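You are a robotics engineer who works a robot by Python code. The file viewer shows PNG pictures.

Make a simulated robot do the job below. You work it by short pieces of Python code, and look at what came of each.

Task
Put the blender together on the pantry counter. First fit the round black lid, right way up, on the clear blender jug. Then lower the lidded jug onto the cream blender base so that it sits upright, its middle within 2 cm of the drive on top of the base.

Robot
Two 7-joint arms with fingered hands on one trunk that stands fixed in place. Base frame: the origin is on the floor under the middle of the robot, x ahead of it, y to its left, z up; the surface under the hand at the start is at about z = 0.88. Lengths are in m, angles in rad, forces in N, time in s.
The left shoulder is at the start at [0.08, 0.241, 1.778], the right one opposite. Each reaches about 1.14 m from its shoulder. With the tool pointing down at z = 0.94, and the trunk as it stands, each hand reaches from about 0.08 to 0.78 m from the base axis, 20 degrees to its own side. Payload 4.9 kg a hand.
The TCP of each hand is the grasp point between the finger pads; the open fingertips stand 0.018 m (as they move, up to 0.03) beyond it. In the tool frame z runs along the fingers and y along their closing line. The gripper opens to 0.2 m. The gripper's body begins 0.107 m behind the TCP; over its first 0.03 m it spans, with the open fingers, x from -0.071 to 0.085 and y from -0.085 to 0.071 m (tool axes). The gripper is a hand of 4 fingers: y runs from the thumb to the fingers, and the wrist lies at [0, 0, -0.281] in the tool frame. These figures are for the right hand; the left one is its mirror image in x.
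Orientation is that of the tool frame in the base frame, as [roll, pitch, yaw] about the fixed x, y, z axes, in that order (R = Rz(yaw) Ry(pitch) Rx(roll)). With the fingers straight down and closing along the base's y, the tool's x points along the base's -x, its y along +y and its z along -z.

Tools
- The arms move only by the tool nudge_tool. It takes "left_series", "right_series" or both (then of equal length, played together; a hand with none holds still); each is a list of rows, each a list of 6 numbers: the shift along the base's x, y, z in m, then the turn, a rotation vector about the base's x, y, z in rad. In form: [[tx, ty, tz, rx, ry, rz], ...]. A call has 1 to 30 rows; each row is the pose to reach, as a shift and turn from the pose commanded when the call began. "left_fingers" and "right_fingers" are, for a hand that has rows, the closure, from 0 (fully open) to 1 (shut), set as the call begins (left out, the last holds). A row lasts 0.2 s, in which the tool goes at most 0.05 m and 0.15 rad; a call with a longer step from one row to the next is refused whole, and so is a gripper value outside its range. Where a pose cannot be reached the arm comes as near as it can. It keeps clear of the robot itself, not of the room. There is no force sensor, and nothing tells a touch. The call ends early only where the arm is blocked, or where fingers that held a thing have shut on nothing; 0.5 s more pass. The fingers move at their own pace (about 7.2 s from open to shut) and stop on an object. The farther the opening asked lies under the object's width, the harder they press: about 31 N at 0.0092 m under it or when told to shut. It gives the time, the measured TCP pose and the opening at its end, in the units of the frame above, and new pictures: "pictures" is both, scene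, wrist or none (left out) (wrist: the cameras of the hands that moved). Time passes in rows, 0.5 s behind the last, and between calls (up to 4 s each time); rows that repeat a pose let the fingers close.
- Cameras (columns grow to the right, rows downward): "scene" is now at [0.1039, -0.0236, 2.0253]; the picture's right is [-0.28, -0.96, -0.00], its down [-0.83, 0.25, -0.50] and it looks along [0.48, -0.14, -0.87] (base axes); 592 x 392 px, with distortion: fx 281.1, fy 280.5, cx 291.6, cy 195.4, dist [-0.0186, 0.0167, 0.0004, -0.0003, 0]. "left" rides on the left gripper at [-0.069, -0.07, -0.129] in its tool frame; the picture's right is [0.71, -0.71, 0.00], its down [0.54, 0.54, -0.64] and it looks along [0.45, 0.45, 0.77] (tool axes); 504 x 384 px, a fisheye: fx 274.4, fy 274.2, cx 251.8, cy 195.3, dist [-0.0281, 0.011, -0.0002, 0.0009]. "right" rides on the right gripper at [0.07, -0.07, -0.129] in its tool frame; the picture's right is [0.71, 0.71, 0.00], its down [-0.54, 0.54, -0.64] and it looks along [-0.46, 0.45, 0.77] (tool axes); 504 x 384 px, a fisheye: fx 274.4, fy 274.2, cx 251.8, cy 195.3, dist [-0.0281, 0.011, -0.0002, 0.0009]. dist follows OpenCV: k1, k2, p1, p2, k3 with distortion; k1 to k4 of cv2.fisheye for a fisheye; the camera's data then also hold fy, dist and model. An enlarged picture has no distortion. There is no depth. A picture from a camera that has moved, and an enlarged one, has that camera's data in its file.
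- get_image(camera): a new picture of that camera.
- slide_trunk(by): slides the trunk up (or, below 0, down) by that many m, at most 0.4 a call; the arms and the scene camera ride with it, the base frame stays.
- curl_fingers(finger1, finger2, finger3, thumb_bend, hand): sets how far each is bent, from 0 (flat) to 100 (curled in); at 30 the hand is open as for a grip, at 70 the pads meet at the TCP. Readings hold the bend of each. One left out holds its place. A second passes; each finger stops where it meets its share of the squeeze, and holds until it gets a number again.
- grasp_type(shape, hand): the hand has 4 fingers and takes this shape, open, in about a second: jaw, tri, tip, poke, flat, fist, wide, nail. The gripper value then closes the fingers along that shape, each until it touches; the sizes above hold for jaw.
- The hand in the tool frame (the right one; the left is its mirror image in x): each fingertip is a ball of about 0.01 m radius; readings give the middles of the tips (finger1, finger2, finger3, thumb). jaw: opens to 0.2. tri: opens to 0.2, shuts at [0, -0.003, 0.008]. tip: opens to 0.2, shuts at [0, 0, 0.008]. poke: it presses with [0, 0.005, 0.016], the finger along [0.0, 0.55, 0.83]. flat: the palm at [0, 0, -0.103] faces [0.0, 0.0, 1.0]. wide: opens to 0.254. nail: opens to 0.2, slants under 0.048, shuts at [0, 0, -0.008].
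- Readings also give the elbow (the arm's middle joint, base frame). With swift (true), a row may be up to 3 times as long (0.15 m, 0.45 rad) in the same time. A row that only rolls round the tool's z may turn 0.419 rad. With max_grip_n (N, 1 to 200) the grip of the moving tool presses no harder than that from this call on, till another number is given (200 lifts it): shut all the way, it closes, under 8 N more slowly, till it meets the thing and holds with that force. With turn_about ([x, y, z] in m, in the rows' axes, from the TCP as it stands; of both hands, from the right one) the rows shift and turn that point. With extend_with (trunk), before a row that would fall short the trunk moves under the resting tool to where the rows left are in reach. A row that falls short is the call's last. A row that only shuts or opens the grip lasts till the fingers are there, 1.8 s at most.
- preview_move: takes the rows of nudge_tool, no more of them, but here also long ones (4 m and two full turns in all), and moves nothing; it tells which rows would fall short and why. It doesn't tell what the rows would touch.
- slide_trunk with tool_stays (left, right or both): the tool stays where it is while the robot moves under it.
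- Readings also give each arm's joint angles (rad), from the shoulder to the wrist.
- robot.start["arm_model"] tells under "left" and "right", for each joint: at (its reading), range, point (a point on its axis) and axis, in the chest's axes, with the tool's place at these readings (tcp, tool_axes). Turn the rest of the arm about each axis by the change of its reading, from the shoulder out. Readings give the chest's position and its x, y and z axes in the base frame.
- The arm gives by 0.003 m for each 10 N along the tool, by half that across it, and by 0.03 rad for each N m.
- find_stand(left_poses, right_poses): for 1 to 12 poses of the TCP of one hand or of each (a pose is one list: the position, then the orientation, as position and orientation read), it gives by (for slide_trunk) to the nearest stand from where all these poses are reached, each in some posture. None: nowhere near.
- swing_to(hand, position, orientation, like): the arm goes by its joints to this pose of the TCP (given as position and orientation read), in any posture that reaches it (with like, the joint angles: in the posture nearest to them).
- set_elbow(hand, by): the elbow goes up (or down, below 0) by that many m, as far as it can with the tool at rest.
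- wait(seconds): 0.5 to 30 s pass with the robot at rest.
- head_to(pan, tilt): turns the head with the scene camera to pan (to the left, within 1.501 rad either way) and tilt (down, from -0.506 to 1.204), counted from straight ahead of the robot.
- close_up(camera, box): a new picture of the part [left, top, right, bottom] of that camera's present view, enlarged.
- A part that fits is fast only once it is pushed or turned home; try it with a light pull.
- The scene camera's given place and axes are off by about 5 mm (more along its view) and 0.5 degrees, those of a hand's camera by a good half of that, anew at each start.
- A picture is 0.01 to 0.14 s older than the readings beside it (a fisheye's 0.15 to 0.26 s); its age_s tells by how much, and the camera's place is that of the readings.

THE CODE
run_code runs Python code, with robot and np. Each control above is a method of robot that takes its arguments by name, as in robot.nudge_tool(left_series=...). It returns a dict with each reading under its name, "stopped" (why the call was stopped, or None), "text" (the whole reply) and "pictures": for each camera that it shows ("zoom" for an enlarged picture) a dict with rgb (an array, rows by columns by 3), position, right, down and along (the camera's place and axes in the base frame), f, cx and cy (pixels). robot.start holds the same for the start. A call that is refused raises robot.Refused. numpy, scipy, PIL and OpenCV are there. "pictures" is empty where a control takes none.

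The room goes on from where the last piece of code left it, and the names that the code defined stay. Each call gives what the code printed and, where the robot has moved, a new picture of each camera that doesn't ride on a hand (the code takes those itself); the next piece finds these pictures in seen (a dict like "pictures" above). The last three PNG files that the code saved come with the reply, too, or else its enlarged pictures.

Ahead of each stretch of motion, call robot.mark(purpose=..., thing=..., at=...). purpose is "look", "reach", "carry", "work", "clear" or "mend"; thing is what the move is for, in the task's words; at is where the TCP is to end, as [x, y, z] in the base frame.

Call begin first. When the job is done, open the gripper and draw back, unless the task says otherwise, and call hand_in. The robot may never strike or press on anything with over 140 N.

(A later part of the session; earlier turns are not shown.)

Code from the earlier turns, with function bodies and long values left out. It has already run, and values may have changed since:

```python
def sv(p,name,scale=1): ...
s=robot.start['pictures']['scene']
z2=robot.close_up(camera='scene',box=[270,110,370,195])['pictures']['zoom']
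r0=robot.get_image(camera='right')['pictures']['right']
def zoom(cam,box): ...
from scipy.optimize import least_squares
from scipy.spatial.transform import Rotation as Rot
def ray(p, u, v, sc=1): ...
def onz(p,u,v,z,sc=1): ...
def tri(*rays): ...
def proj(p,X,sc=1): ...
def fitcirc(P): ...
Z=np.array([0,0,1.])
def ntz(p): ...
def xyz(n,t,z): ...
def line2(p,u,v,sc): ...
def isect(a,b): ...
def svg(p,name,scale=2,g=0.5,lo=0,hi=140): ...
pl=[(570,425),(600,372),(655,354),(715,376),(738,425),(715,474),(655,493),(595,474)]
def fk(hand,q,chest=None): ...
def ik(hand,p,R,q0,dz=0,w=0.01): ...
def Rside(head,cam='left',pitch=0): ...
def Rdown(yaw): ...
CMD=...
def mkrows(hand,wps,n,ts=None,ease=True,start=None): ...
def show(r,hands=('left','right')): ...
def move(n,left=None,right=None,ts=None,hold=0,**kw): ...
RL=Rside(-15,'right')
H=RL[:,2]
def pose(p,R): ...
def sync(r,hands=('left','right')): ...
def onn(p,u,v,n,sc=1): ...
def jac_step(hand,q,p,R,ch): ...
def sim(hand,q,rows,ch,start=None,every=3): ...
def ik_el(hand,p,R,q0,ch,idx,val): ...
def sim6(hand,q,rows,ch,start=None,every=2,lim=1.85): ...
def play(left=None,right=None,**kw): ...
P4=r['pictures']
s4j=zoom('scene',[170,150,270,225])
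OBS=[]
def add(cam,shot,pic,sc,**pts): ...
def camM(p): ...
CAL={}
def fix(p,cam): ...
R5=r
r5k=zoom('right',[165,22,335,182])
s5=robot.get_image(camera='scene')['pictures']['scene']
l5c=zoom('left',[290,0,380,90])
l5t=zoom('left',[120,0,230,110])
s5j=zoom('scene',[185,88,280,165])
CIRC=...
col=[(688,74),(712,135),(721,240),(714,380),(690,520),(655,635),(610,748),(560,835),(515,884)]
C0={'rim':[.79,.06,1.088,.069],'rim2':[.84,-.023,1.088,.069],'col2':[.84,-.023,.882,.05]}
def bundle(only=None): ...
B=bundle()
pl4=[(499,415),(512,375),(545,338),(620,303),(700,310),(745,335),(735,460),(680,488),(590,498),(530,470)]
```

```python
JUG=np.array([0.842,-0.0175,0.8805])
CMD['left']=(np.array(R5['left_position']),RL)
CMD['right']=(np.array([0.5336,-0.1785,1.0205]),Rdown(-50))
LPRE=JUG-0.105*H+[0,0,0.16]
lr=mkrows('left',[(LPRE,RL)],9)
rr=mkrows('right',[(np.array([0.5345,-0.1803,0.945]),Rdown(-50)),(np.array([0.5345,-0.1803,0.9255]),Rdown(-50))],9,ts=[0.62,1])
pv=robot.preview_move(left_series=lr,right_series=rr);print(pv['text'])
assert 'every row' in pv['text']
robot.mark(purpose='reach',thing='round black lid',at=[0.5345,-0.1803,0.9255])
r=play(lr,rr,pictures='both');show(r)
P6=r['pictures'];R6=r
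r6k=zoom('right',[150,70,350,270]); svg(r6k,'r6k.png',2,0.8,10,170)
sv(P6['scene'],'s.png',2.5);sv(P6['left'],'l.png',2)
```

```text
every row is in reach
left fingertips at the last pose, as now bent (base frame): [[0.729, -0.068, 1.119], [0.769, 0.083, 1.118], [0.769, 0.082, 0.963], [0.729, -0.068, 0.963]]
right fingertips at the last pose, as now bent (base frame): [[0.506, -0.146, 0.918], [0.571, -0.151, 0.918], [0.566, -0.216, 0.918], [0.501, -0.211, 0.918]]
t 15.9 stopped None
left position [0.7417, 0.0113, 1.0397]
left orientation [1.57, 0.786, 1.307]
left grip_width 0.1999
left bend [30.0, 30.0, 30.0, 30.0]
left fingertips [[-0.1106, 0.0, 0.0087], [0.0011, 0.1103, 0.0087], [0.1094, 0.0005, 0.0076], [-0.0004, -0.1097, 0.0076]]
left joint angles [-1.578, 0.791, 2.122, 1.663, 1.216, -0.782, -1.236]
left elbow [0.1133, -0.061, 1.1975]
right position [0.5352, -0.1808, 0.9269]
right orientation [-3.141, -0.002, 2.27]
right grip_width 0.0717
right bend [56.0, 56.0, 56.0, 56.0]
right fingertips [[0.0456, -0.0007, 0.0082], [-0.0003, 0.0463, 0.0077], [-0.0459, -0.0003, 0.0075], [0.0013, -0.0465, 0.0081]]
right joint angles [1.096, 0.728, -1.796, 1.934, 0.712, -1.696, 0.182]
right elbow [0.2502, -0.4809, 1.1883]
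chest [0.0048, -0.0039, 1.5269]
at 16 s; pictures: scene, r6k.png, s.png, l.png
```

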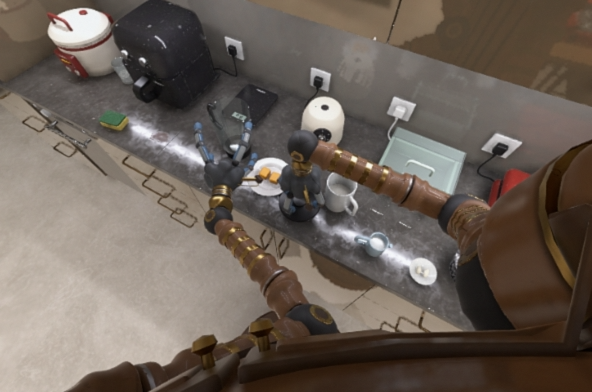

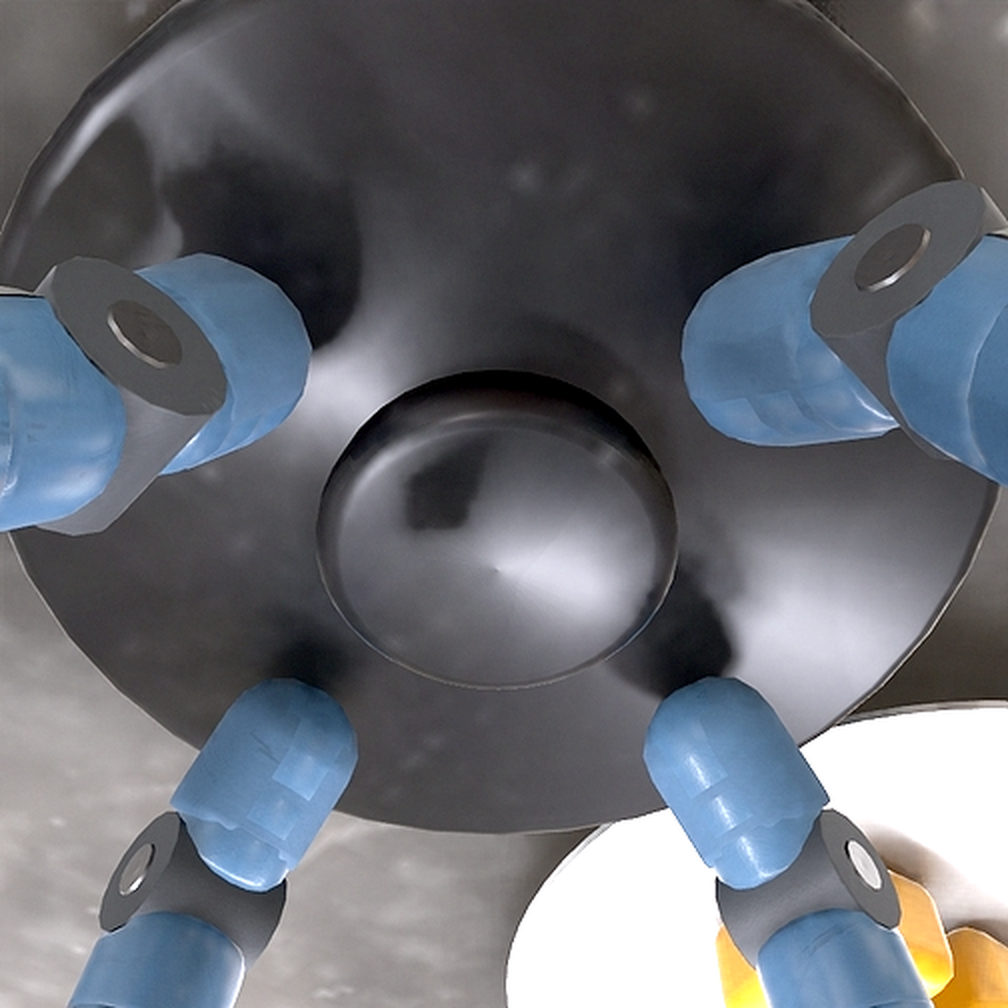

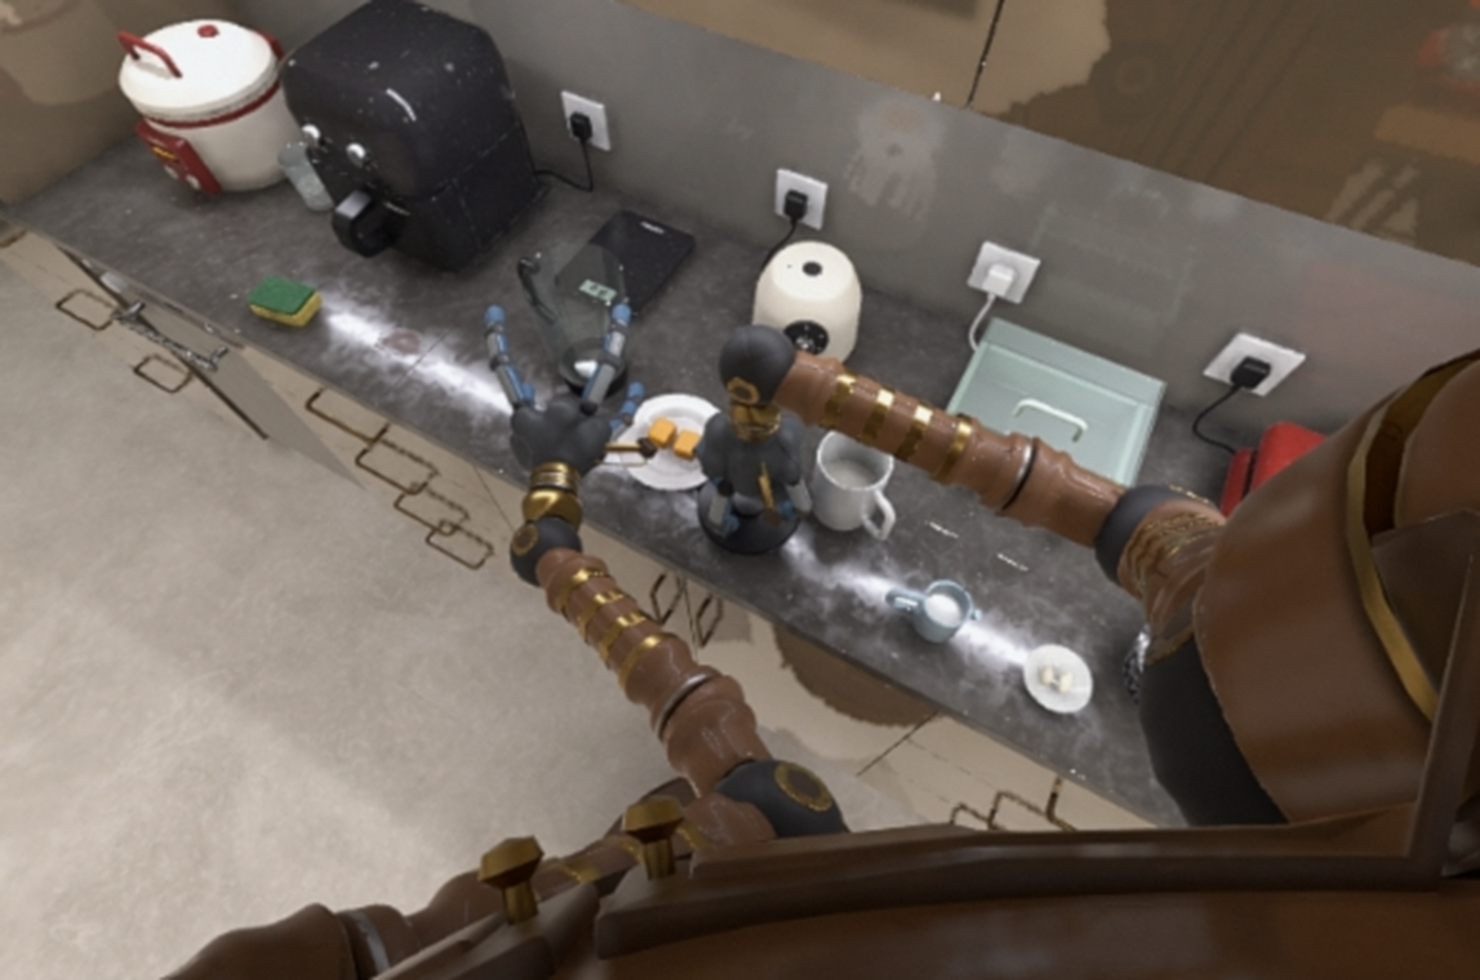

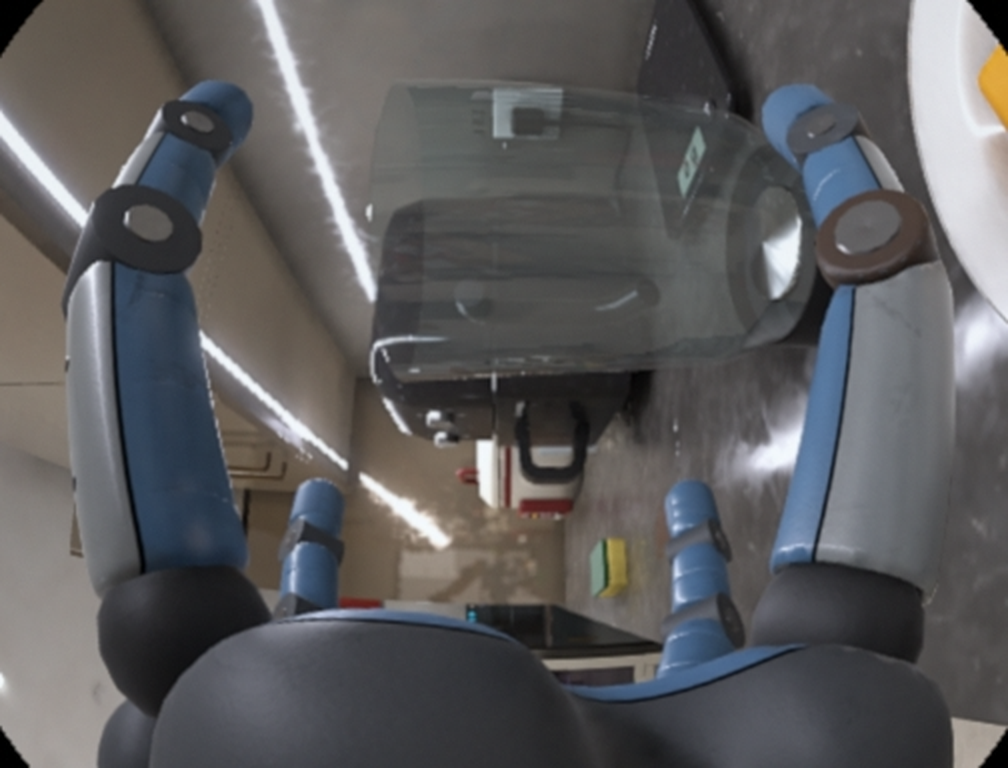

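```python
add('right','r6',r6k,2,apex=(497,570),k1=(608,457),l1=(523,176),l2=(638,103))
s6b=zoom('scene',[292,88,356,148]); sv(s6b,'s6b.png',2)
l6j=zoom('left',[175,25,425,205]); svg(l6j,'l6j.png',2,0.8,10,150)
B=bundle()
def tool(r,h): return np.array(r[h+'_position']),Rot.from_euler('xyz',r[h+'_orientation']).as_matrix()
p,R_=tool(R6,'right')
tips=np.array([[.046,0,.008],[0,.046,.008],[-.046,0,.008],[0,-.046,.008]])@R_.T+p
print(proj(fix(r6k,'right'),tips,2),proj(r6k,tips,2))
ke=[(316,540),(328,595),(370,650),(430,680),(497,689),(565,680),(625,648),(665,597),(679,540)]
for z in (0.915,0.917,0.919): print(z,fitcirc([onz(fix(r6k,'right'),*q,z,2) for q in ke]))
# left knuckle geometry
p,R_=tool(R6,'left')
for q in ((866,228),(820,124)):
    o,d=ray(P6['left'],*q,2);o=R_.T@(o-p);d=R_.T@d;print('thumb joint',o+d*(-0.012-o[0])/d[0])
```

```text
circ ('rim', 'right', 'r0') 0.75
circ ('rim', 'left', 'l0') 0.46
circ ('rim', 'scene', 's4') 1.13
circ ('rim2', 'left', 'l5') 0.32
circ ('rim2', 'scene', 's5') 0.84
circ ('col2', 'left', 'l5') 0.48
left [-0.0011 -0.001  -0.0008  0.0031  0.0031 -0.0009]
right [ 0.0021 -0.0018  0.0006 -0.0007  0.001   0.0037]
scene [-0.0018 -0.0001 -0.0024 -0.0108  0.0021 -0.0082]
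apex [ 0.5345 -0.1806  0.9207] [0.0015 0.0014 0.002 ]
blade [0.7918 0.061  0.9152] [0.0013 0.0015 0.0019]
blade2 [ 0.8418 -0.0173  0.9138] [0.0025 0.0018 0.0017]
c1 [ 0.4423 -0.2439  0.881 ] [0.0015 0.0015 0.0019]
c2 [ 0.4644 -0.117   0.8819] [0.0014 0.0015 0.0032]
c3 [ 0.5008 -0.0898  0.8803] [0.0015 0.0016 0.0028]
c4 [ 0.4744 -0.1143  0.8823] [0.0014 0.0015 0.0028]
c5 [ 0.3974 -0.1964  0.8808] [0.0016 0.0016 0.0022]
drive [ 0.8222 -0.3611  1.0328] [0.0043 0.0015 0.0048]
k1 [ 0.5188 -0.1652  0.9196] [0.0013 0.0014 0.0016]
k2 [ 0.5311 -0.1636  0.9202] [0.0013 0.0014 0.0017]
l1 [ 0.4872 -0.1731  0.9066] [0.0014 0.0014 0.0018]
l2 [ 0.4802 -0.1592  0.906 ] [0.0014 0.0014 0.0018]
l3 [ 0.5147 -0.1621  0.9092] [0.0014 0.0014 0.0018]
l4 [ 0.5241 -0.2203  0.907 ] [0.0014 0.0014 0.0017]
col2 [ 0.8418 -0.0174  0.8803  0.0513] [0.0025 0.0018 0.0019 0.001 ]
rim [0.7917 0.0611 1.0872 0.0691] [0.0012 0.0014 0.0014 0.0002]
rim2 [ 0.8418 -0.0173  1.0871  0.0693] [0.0025 0.0018 0.0014 0.0004]
cost 33.19527777105252 332
[[766.2404 349.9669]
 [710.2382 737.5744]
 [289.6441 738.9983]
 [224.5345 351.3306]] [[785.2731 338.1268]
 [724.3137 727.4425]
 [304.9634 727.2543]
 [245.7652 337.5939]]
0.915 (array([ 0.5359, -0.181 ]), np.float64(0.0253), 0.00016)
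0.917 (array([ 0.5344, -0.1809]), np.float64(0.025), 0.00016)
0.919 (array([ 0.533 , -0.1807]), np.float64(0.0246), 0.00016)
thumb joint [-0.012  -0.0913 -0.059 ]
thumb joint [-0.012  -0.105  -0.0225]
at 16 s; pictures: s6b.png, l6j.png
```

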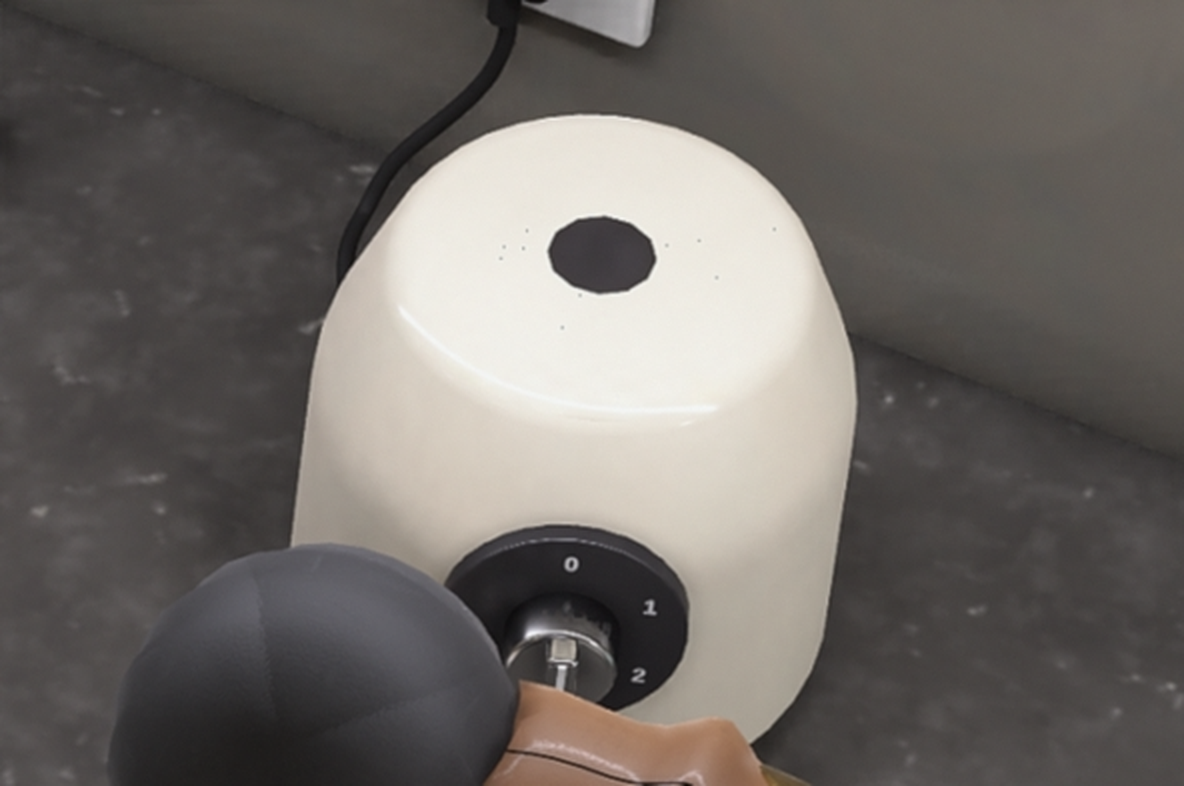

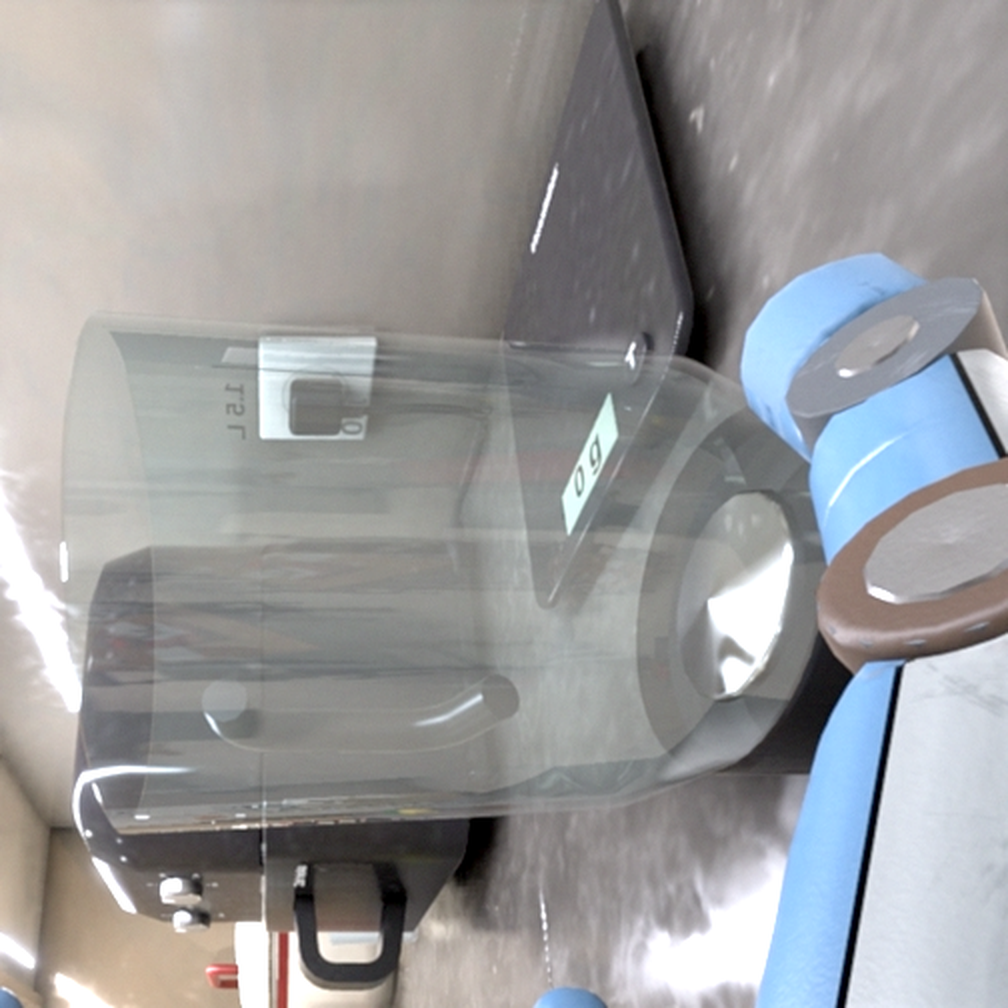

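```python
robot.mark(purpose='reach',thing='round black lid',at=[0.5345,-0.1803,0.924])
r=play(None,[[-0.0003,0,-0.0022,0,0,0]]*5,right_fingers=1.0,max_grip_n=25);show(r,['right']);R7=r
robot.mark(purpose='reach',thing='clear blender jug',at=[0.842,-0.0175,0.991])
r=robot.grasp_type(shape='wide',hand='left');show(r);R8=r
r8k=zoom('right',[130,50,370,290]); svg(r8k,'r8k.png',2,0.8,10,170)
l8=robot.get_image(camera='left')['pictures']['left'];sv(l8,'l.png',2)
s8=zoom('scene',[170,85,340,230]); svg(s8,'s8.png',2,0.8,0,220)
```

```text
t 17.4 stopped None
right position [0.5343, -0.1814, 0.9236]
right orientation [-3.141, -0.001, 2.27]
right grip_width 0.0476
right bend [61.0, 61.0, 62.0, 60.0]
right fingertips [[0.0338, 0.0, 0.0078], [0.0001, 0.0318, 0.0079], [-0.0305, 0.0004, 0.007], [0.0, -0.0327, 0.0079]]
right joint angles [1.098, 0.728, -1.801, 1.934, 0.709, -1.693, 0.182]
right elbow [0.2475, -0.4782, 1.1898]
chest [0.0048, -0.0039, 1.5269]
t 18.3 stopped None
left position [0.7416, 0.0114, 1.0398]
left orientation [1.57, 0.786, 1.307]
left grip_width 0.2493
left bend [12.0, 12.0, 12.0, 0.0]
left fingertips [[-0.137, -0.0002, -0.0084], [0.0001, 0.137, -0.008], [0.137, -0.0004, -0.0075], [-0.0007, -0.1377, -0.0123]]
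left joint angles [-1.578, 0.791, 2.122, 1.663, 1.216, -0.782, -1.236]
left elbow [0.1133, -0.061, 1.1975]
right position [0.5344, -0.1813, 0.9235]
right orientation [-3.141, -0.002, 2.27]
right grip_width 0.0478
right bend [61.0, 62.0, 62.0, 60.0]
right fingertips [[0.0329, 0.0002, 0.0087], [0.0, 0.0319, 0.0068], [-0.0305, 0.0004, 0.007], [-0.0002, -0.0316, 0.0066]]
right joint angles [1.098, 0.726, -1.801, 1.932, 0.709, -1.693, 0.18]
right elbow [0.2475, -0.4782, 1.1898]
chest [0.0048, -0.0039, 1.5269]
at 18 s; pictures: scene, r8k.png, l.png, s8.png
```

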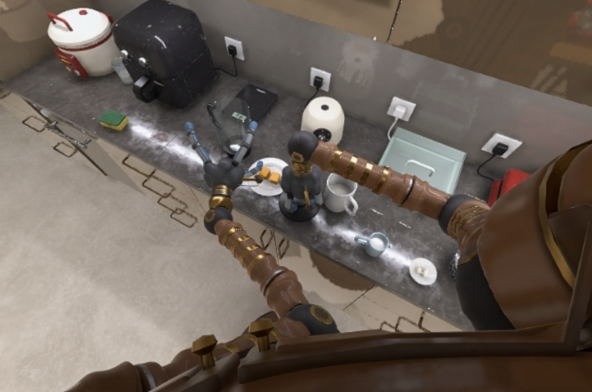

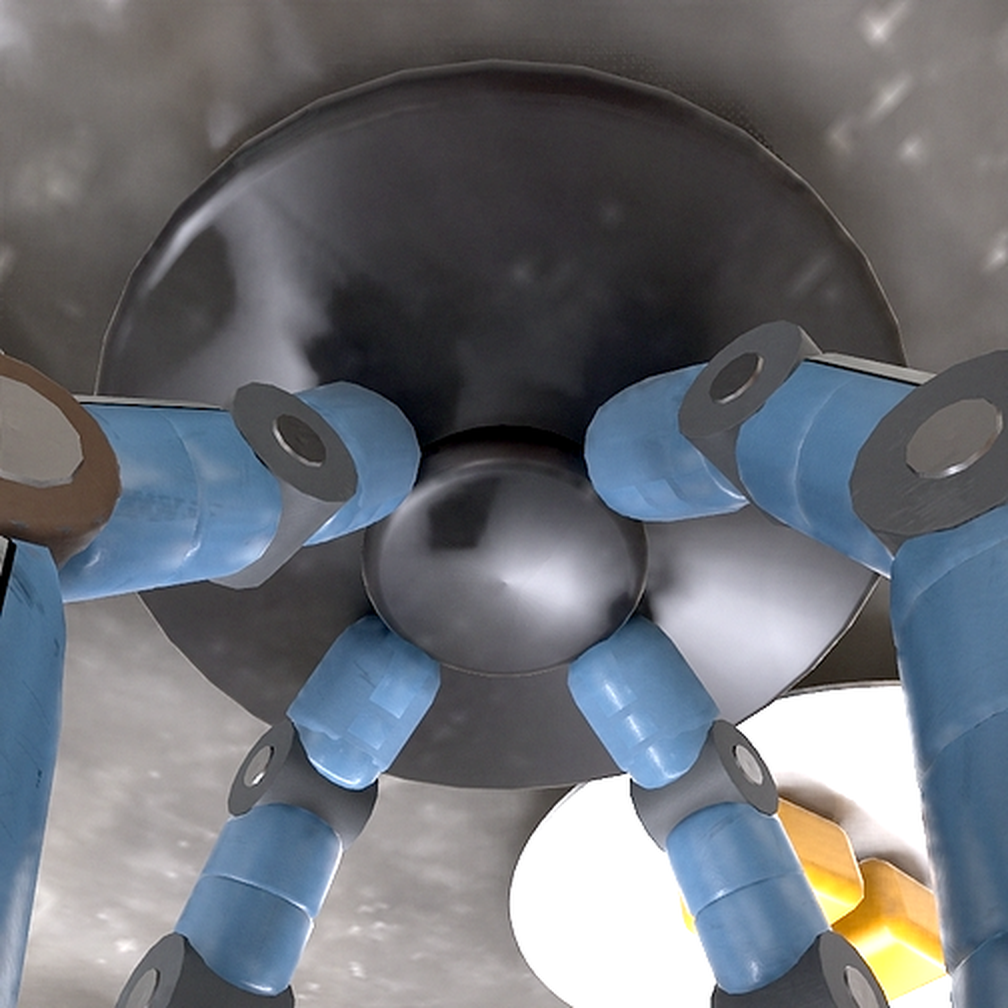

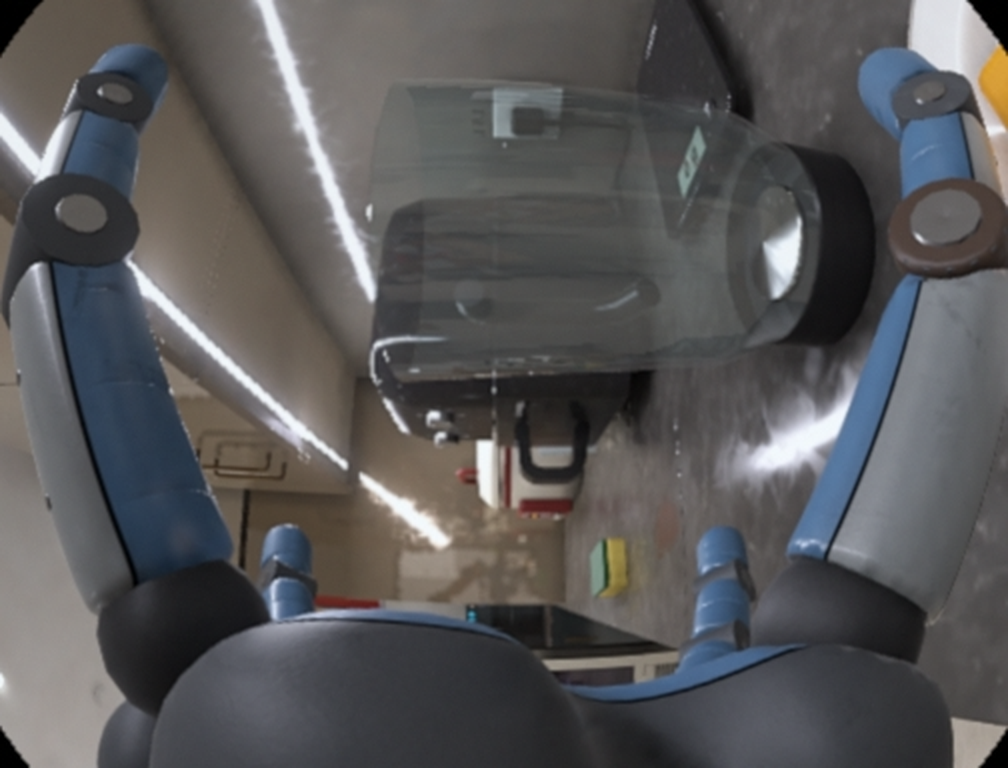

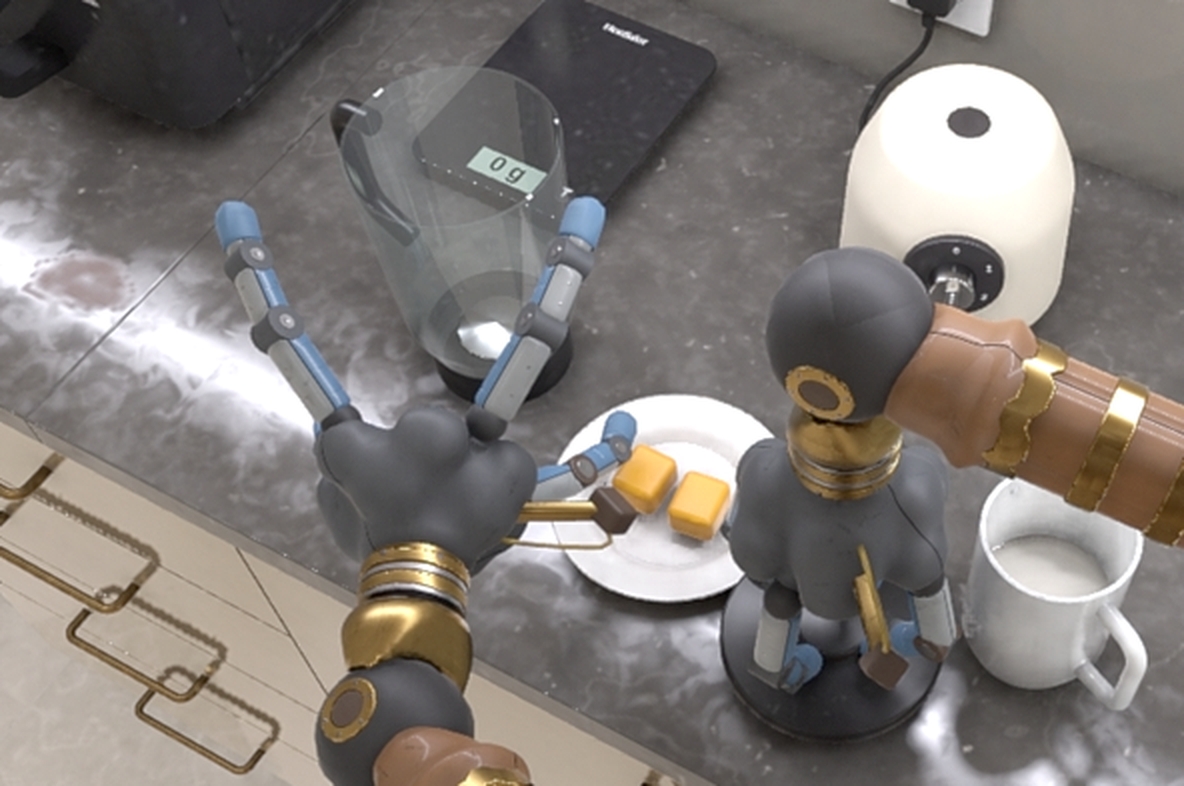

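```python
add('left','l6',l6j,2,blade2=(709,599));add('scene','s6',s6b,2,drive=(602,255))
CIRC.append(('rim2','left','l6',l6j,[(97,313),(78,340),(66,410),(61,500),(64,600),(120,352),(140,430),(151,550),(154,680),(148,770),(140,815),(122,833)],2))
import io,contextlib
with contextlib.redirect_stdout(io.StringIO()): B=bundle()
print(B['rim2'],B['drive'],CAL)
JUG=np.r_[B['rim2'][:2],0.8805];assert np.linalg.norm(JUG[:2]-[.842,-.0175])<0.005
LG=np.r_[JUG[:2],0.991]-0.003*H
lr=mkrows('left',[(LG-0.045*H+[0,0,0.025],RL),(LG,RL)],10,ts=[0.5,1])
p0=CMD['right'][0]
rr=mkrows('right',[(p0+[0,0,0.035],Rdown(-50)),(np.array([0.538,-0.175,1.02]),Rdown(-50))],10,ts=[0.5,1])
pv=robot.preview_move(left_series=lr,right_series=rr);print(pv['text'])
assert 'every row' in pv['text']
robot.mark(purpose='reach',thing='clear blender jug',at=LG.tolist())
r=play(lr,rr,left_fingers=0.11,pictures='both');show(r)
P9=r['pictures'];R9=r
r9k=zoom('right',[130,50,370,290]); svg(r9k,'r9k.png',2,0.8,10,170)
s9=zoom('scene',[170,85,340,230]); svg(s9,'s9.png',2,0.8,0,220);sv(P9['left'],'l.png',2)
```

```text
[ 0.8404 -0.0171  1.0865  0.0693] [ 0.8225 -0.3609  1.0324] {'left': array([-0.0018, -0.0011, -0.    ,  0.0031,  0.0057, -0.0012]), 'right': array([ 0.0018, -0.0019,  0.0007, -0.0005,  0.0015,  0.0027]), 'scene': array([-0.0014,  0.001 , -0.0016, -0.0102,  0.0019, -0.0094])}
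every row is in reach
left fingertips at the last pose, as now bent (base frame): [[0.805, -0.108, 1.088], [0.856, 0.079, 1.088], [0.856, 0.079, 0.894], [0.801, -0.108, 0.894]]
right fingertips at the last pose, as now bent (base frame): [[0.518, -0.15, 1.012], [0.564, -0.155, 1.013], [0.559, -0.199, 1.013], [0.515, -0.196, 1.013]]
t 20.8 stopped None
left position [0.8383, -0.0167, 0.9904]
left orientation [1.57, 0.786, 1.307]
left grip_width 0.2252
left bend [22.0, 22.0, 22.0, 20.0]
left fingertips [[-0.1227, 0.0, 0.0001], [0.0, 0.1234, 0.0], [0.1229, 0.0005, -0.0003], [0.0006, -0.1235, -0.0002]]
left joint angles [-1.25, 0.763, 1.894, 1.264, 1.328, -0.728, -1.487]
left elbow [0.2111, -0.0328, 1.1953]
right position [0.5406, -0.1742, 1.02]
right orientation [3.141, -0.003, 2.271]
right grip_width 0.0478
right bend [61.0, 62.0, 62.0, 60.0]
right fingertips [[0.0329, 0.0002, 0.0087], [0.0, 0.0319, 0.0068], [-0.0305, 0.0004, 0.007], [-0.0002, -0.0316, 0.0066]]
right joint angles [1.002, 0.899, -1.71, 2.066, 0.909, -1.772, 0.342]
right elbow [0.2996, -0.5096, 1.2471]
chest [0.0049, -0.0027, 1.5277]
at 21 s; pictures: scene, r9k.png, s9.png, l.png
```

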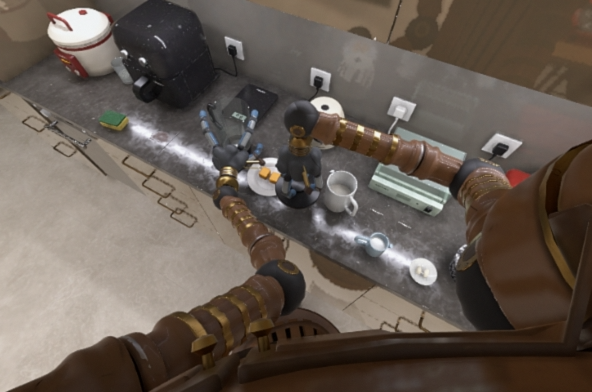

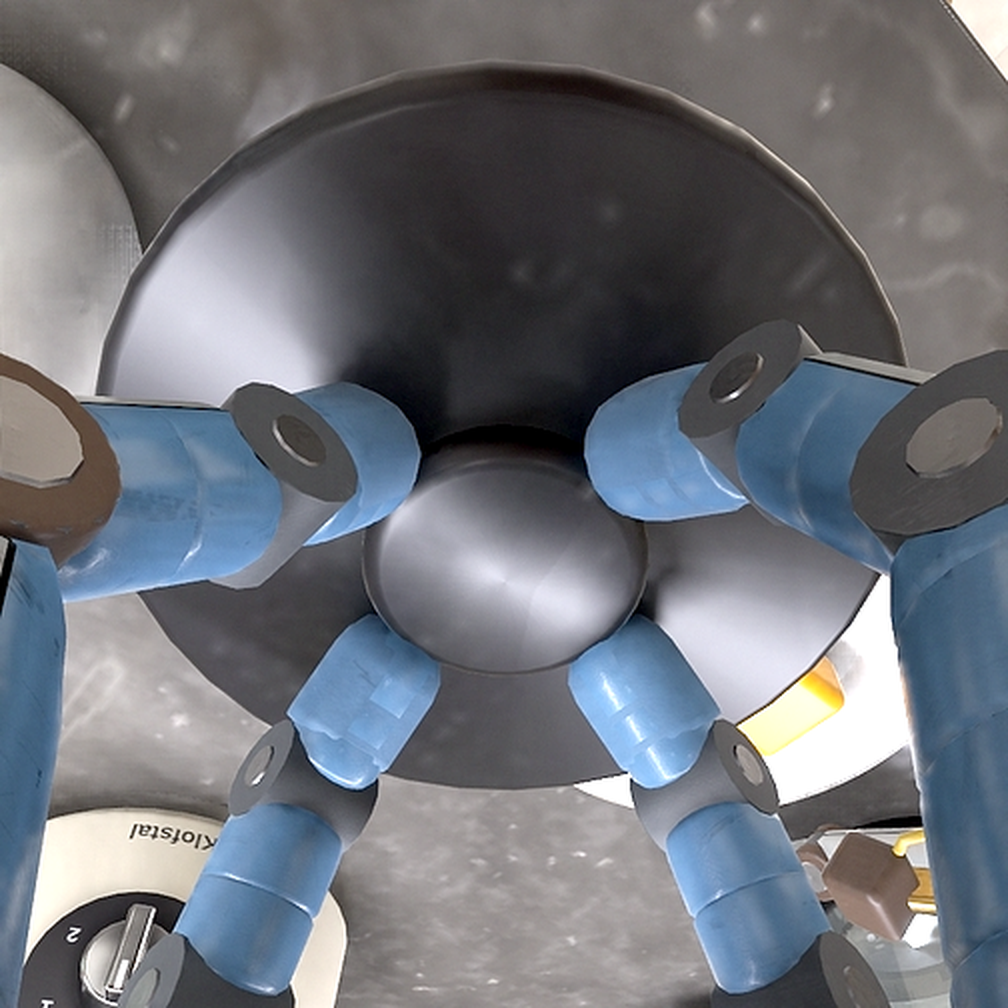

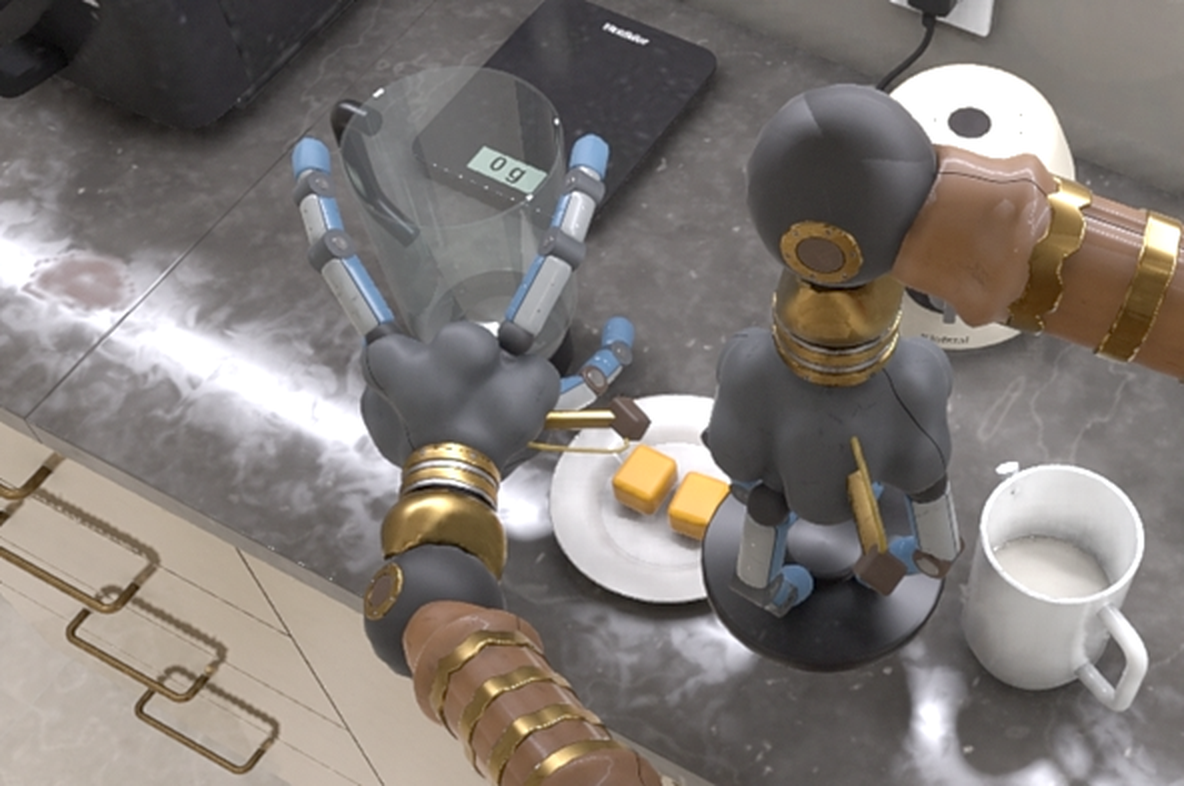

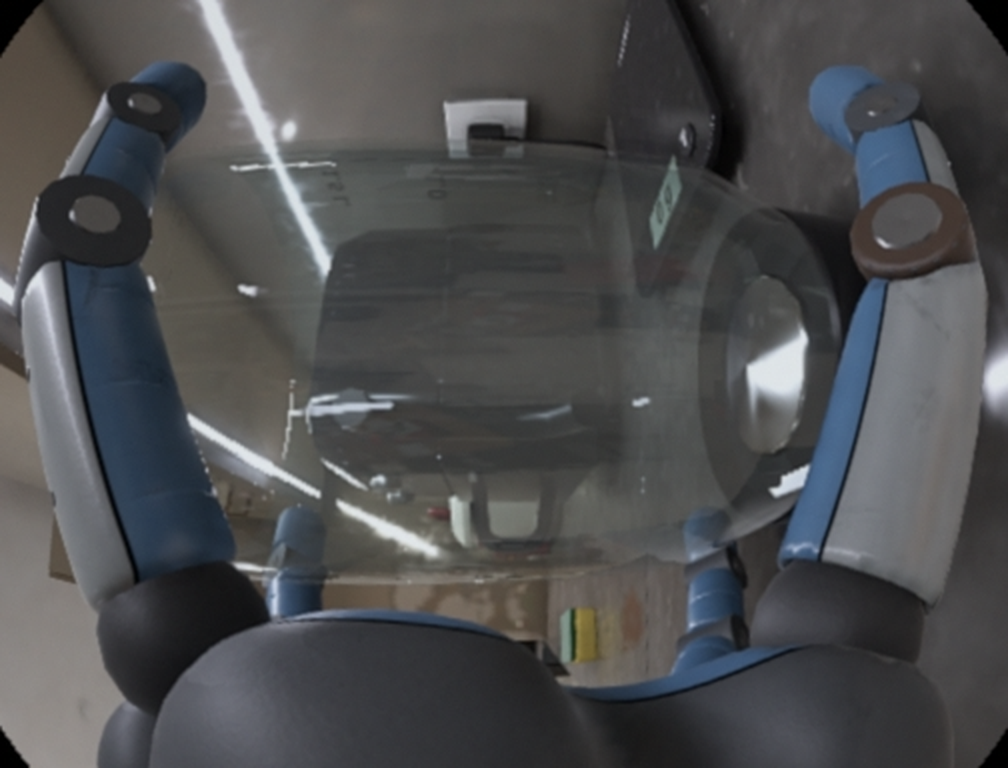

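```python
p,R_=tool(R9,'left');b=onz(fix(P9['left'],'left'),747,371,0.914,2);print(b,(b-p)@H,(b-p)@np.cross(Z,H))
assert abs((b-p)@np.cross(Z,H))<0.005
robot.mark(purpose='reach',thing='clear blender jug',at=LG.tolist())
r=play([[0,0,0,0,0,0]],None,left_fingers=1.0,max_grip_n=200,pictures='both');show(r,['left'])
P10=r['pictures'];R10=r
s10=zoom('scene',[185,90,285,185]); svg(s10,'s9.png',2,0.8,0,200);sv(P10['left'],'l.png',2)
```

```text
[ 0.8419 -0.0149  0.914 ] 0.002982670091374918 0.0026945934878802504
t 25.4 stopped None
left position [0.8375, -0.0165, 0.9916]
left orientation [1.575, 0.79, 1.311]
left grip_width 0.1712
left bend [35.0, 36.0, 40.0, 38.0]
left fingertips [[-0.0957, -0.0086, 0.0105], [0.0084, 0.0926, 0.012], [0.0847, 0.0028, 0.0088], [-0.0006, -0.0873, 0.0105]]
left joint angles [-1.257, 0.763, 1.895, 1.271, 1.323, -0.724, -1.477]
left elbow [0.2118, -0.033, 1.1971]
chest [0.0061, -0.0029, 1.5283]
at 25 s; pictures: scene, s9.png, l.png
```

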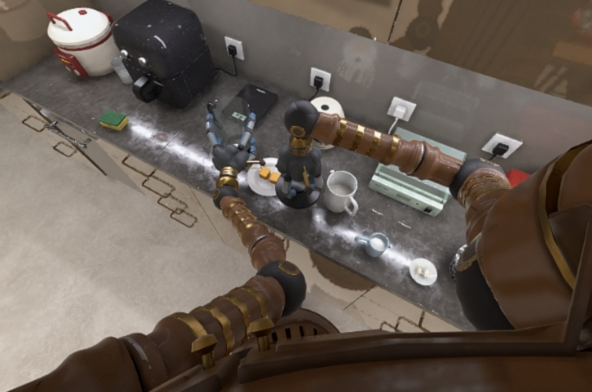

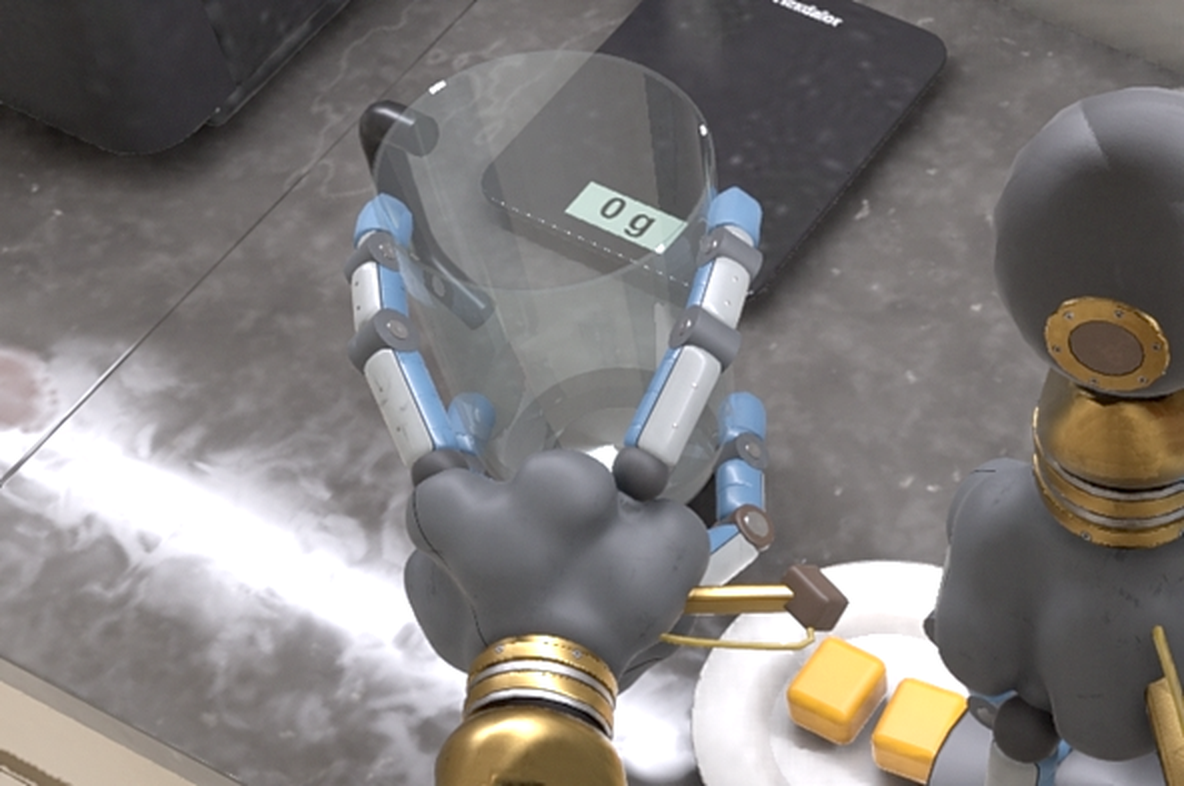

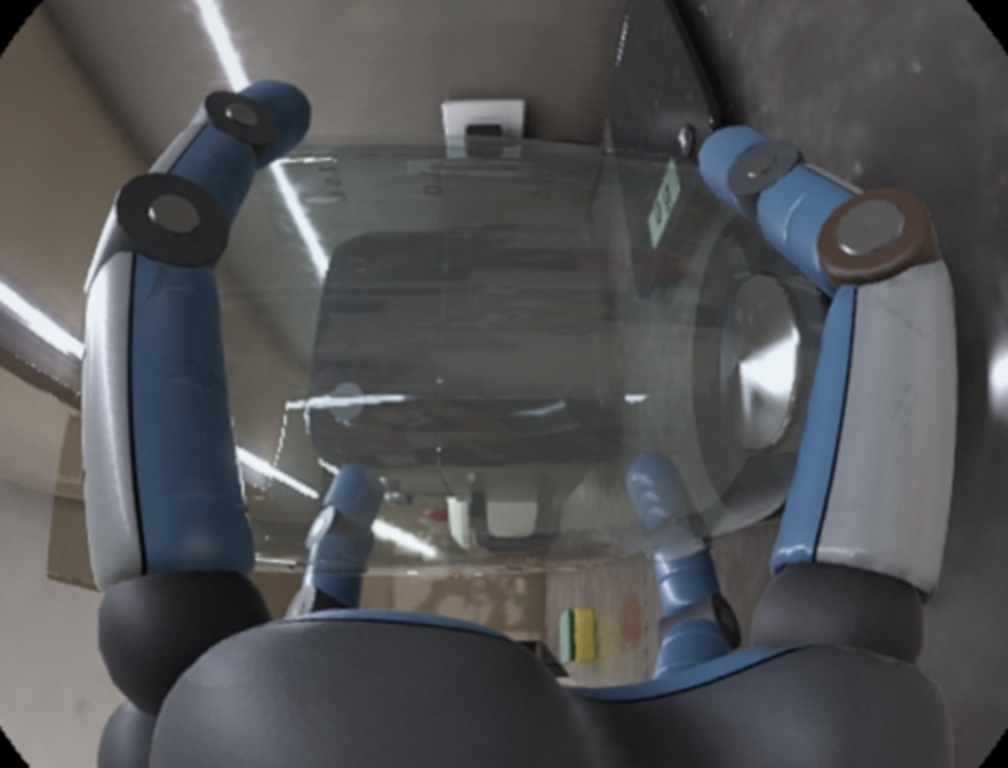

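```python
a=line2(fix(z2,'scene'),560,62,1.5);b=line2(fix(s5,'scene'),968,108,2.5);CE=isect(a,b);print('cab edge',CE)
rim10=[(374,180),(395,130),(436,86),(490,58),(555,50),(625,62),(680,95),(708,135),(717,170),(700,215),(663,250),(600,283),(530,291),(460,278),(410,248)]
for z in (1.087,1.09): print(z,fitcirc([onz(fix(s10,'scene'),*q,z,2) for q in rim10]))
def cabdist(pts):
    S=np.concatenate([np.linspace(pts[i],pts[i+1],12) for i in (2,3,4,5)]);S=np.array([ntz(x) for x in S])
    d1=np.hypot(np.maximum(CE[0]-S[:,0],0),np.maximum(CE[1]-S[:,2],0)).min()
    d2=min(np.sqrt((CE[0]-0.036-S[:,0])**2+(t_-S[:,1])**2+np.maximum(1.465-S[:,2],0)**2).min() for t_ in(-0.29,-0.21,0.515,0.595))
    return round(d1,3),round(d2,3)
def sim7(hand,q,rows,ch,every=2,lim=1.85):
    p0,R0=CMD[hand];q=np.array(q,float)
    for i,rw_ in enumerate(rows):
        p=p0+rw_[:3];R=Rot.from_rotvec(rw_[3:]).as_matrix()@R0
        q=jac_step(hand,q,p,R,ch)
        if abs(q[5])>lim:
            def f(x):
                a,B_,pts=fk(hand,x,ch);return np.r_[a-p,0.3*Rot.from_matrix(B_@R.T).as_rotvec(),0.1*(abs(x[5])-lim)]
            q=least_squares(f,q).x
        if i%every==every-1 or i==len(rows)-1:
            pts=fk(hand,q,ch)[2];print(i,p.round(3),q.round(2),'elbow',ntz(pts[3]).round(3),'cab',*cabdist(pts))
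    return q
ch=np.array(R10['chest position'])
J2=xyz(0.52,0.595,0.8805);print(J2)
rw=[(xyz(0.505,0.35,1.085),Rdown(-48)),(xyz(0.505,0.455,1.158),Rdown(-44)),(np.r_[J2[:2],1.16],Rdown(-40))]
rr=mkrows('right',rw,18,ts=[0.32,0.64,1])
sim7('right',R10['right_joint angles'],rr,ch,lim=1.8)
```

```text
cab edge (np.float64(0.6647313316682193), np.float64(1.4300354206156487))
1.087 (array([ 0.8458, -0.0202]), np.float64(0.0686), 0.0013)
1.09 (array([ 0.8425, -0.0202]), np.float64(0.0683), 0.0013)
[0.7884 0.053  0.8805]
1 [ 0.55  -0.163  1.032] [ 0.95  0.91 -1.66  2.03  0.93 -1.78  0.34] elbow [ 0.578 -0.129  1.251] cab 0.193 0.215
3 [ 0.57  -0.144  1.051] [ 0.86  0.93 -1.59  1.99  0.97 -1.8   0.36] elbow [ 0.586 -0.099  1.261] cab 0.178 0.216
5 [ 0.597 -0.118  1.077] [ 0.75  0.99 -1.53  1.93  1.03 -1.8   0.38] elbow [ 0.599 -0.059  1.285] cab 0.153 0.217
7 [ 0.628 -0.086  1.114] [ 0.63  1.07 -1.46  1.84  1.11 -1.8   0.38] elbow [ 0.609 -0.011  1.319] cab 0.12 0.194
9 [ 0.662 -0.051  1.152] [ 0.51  1.15 -1.39  1.73  1.18 -1.8   0.35] elbow [0.61  0.039 1.354] cab 0.089 0.153
11 [ 0.7   -0.017  1.159] [ 0.39  1.2  -1.36  1.58  1.19 -1.77  0.28] elbow [0.598 0.084 1.373] cab 0.085 0.129
13 [0.736 0.013 1.16 ] [ 0.29  1.23 -1.34  1.4   1.2  -1.73  0.2 ] elbow [0.58  0.124 1.39 ] cab 0.089 0.114
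15 [0.767 0.037 1.16 ] [ 0.2   1.27 -1.32  1.24  1.2  -1.7   0.12] elbow [0.56  0.158 1.404] cab 0.096 0.105
17 [0.788 0.053 1.16 ] [ 0.13  1.29 -1.31  1.12  1.21 -1.67  0.06] elbow [0.544 0.182 1.415] cab 0.104 0.102
at 25 s; pictures: none, as the robot has not moved
```

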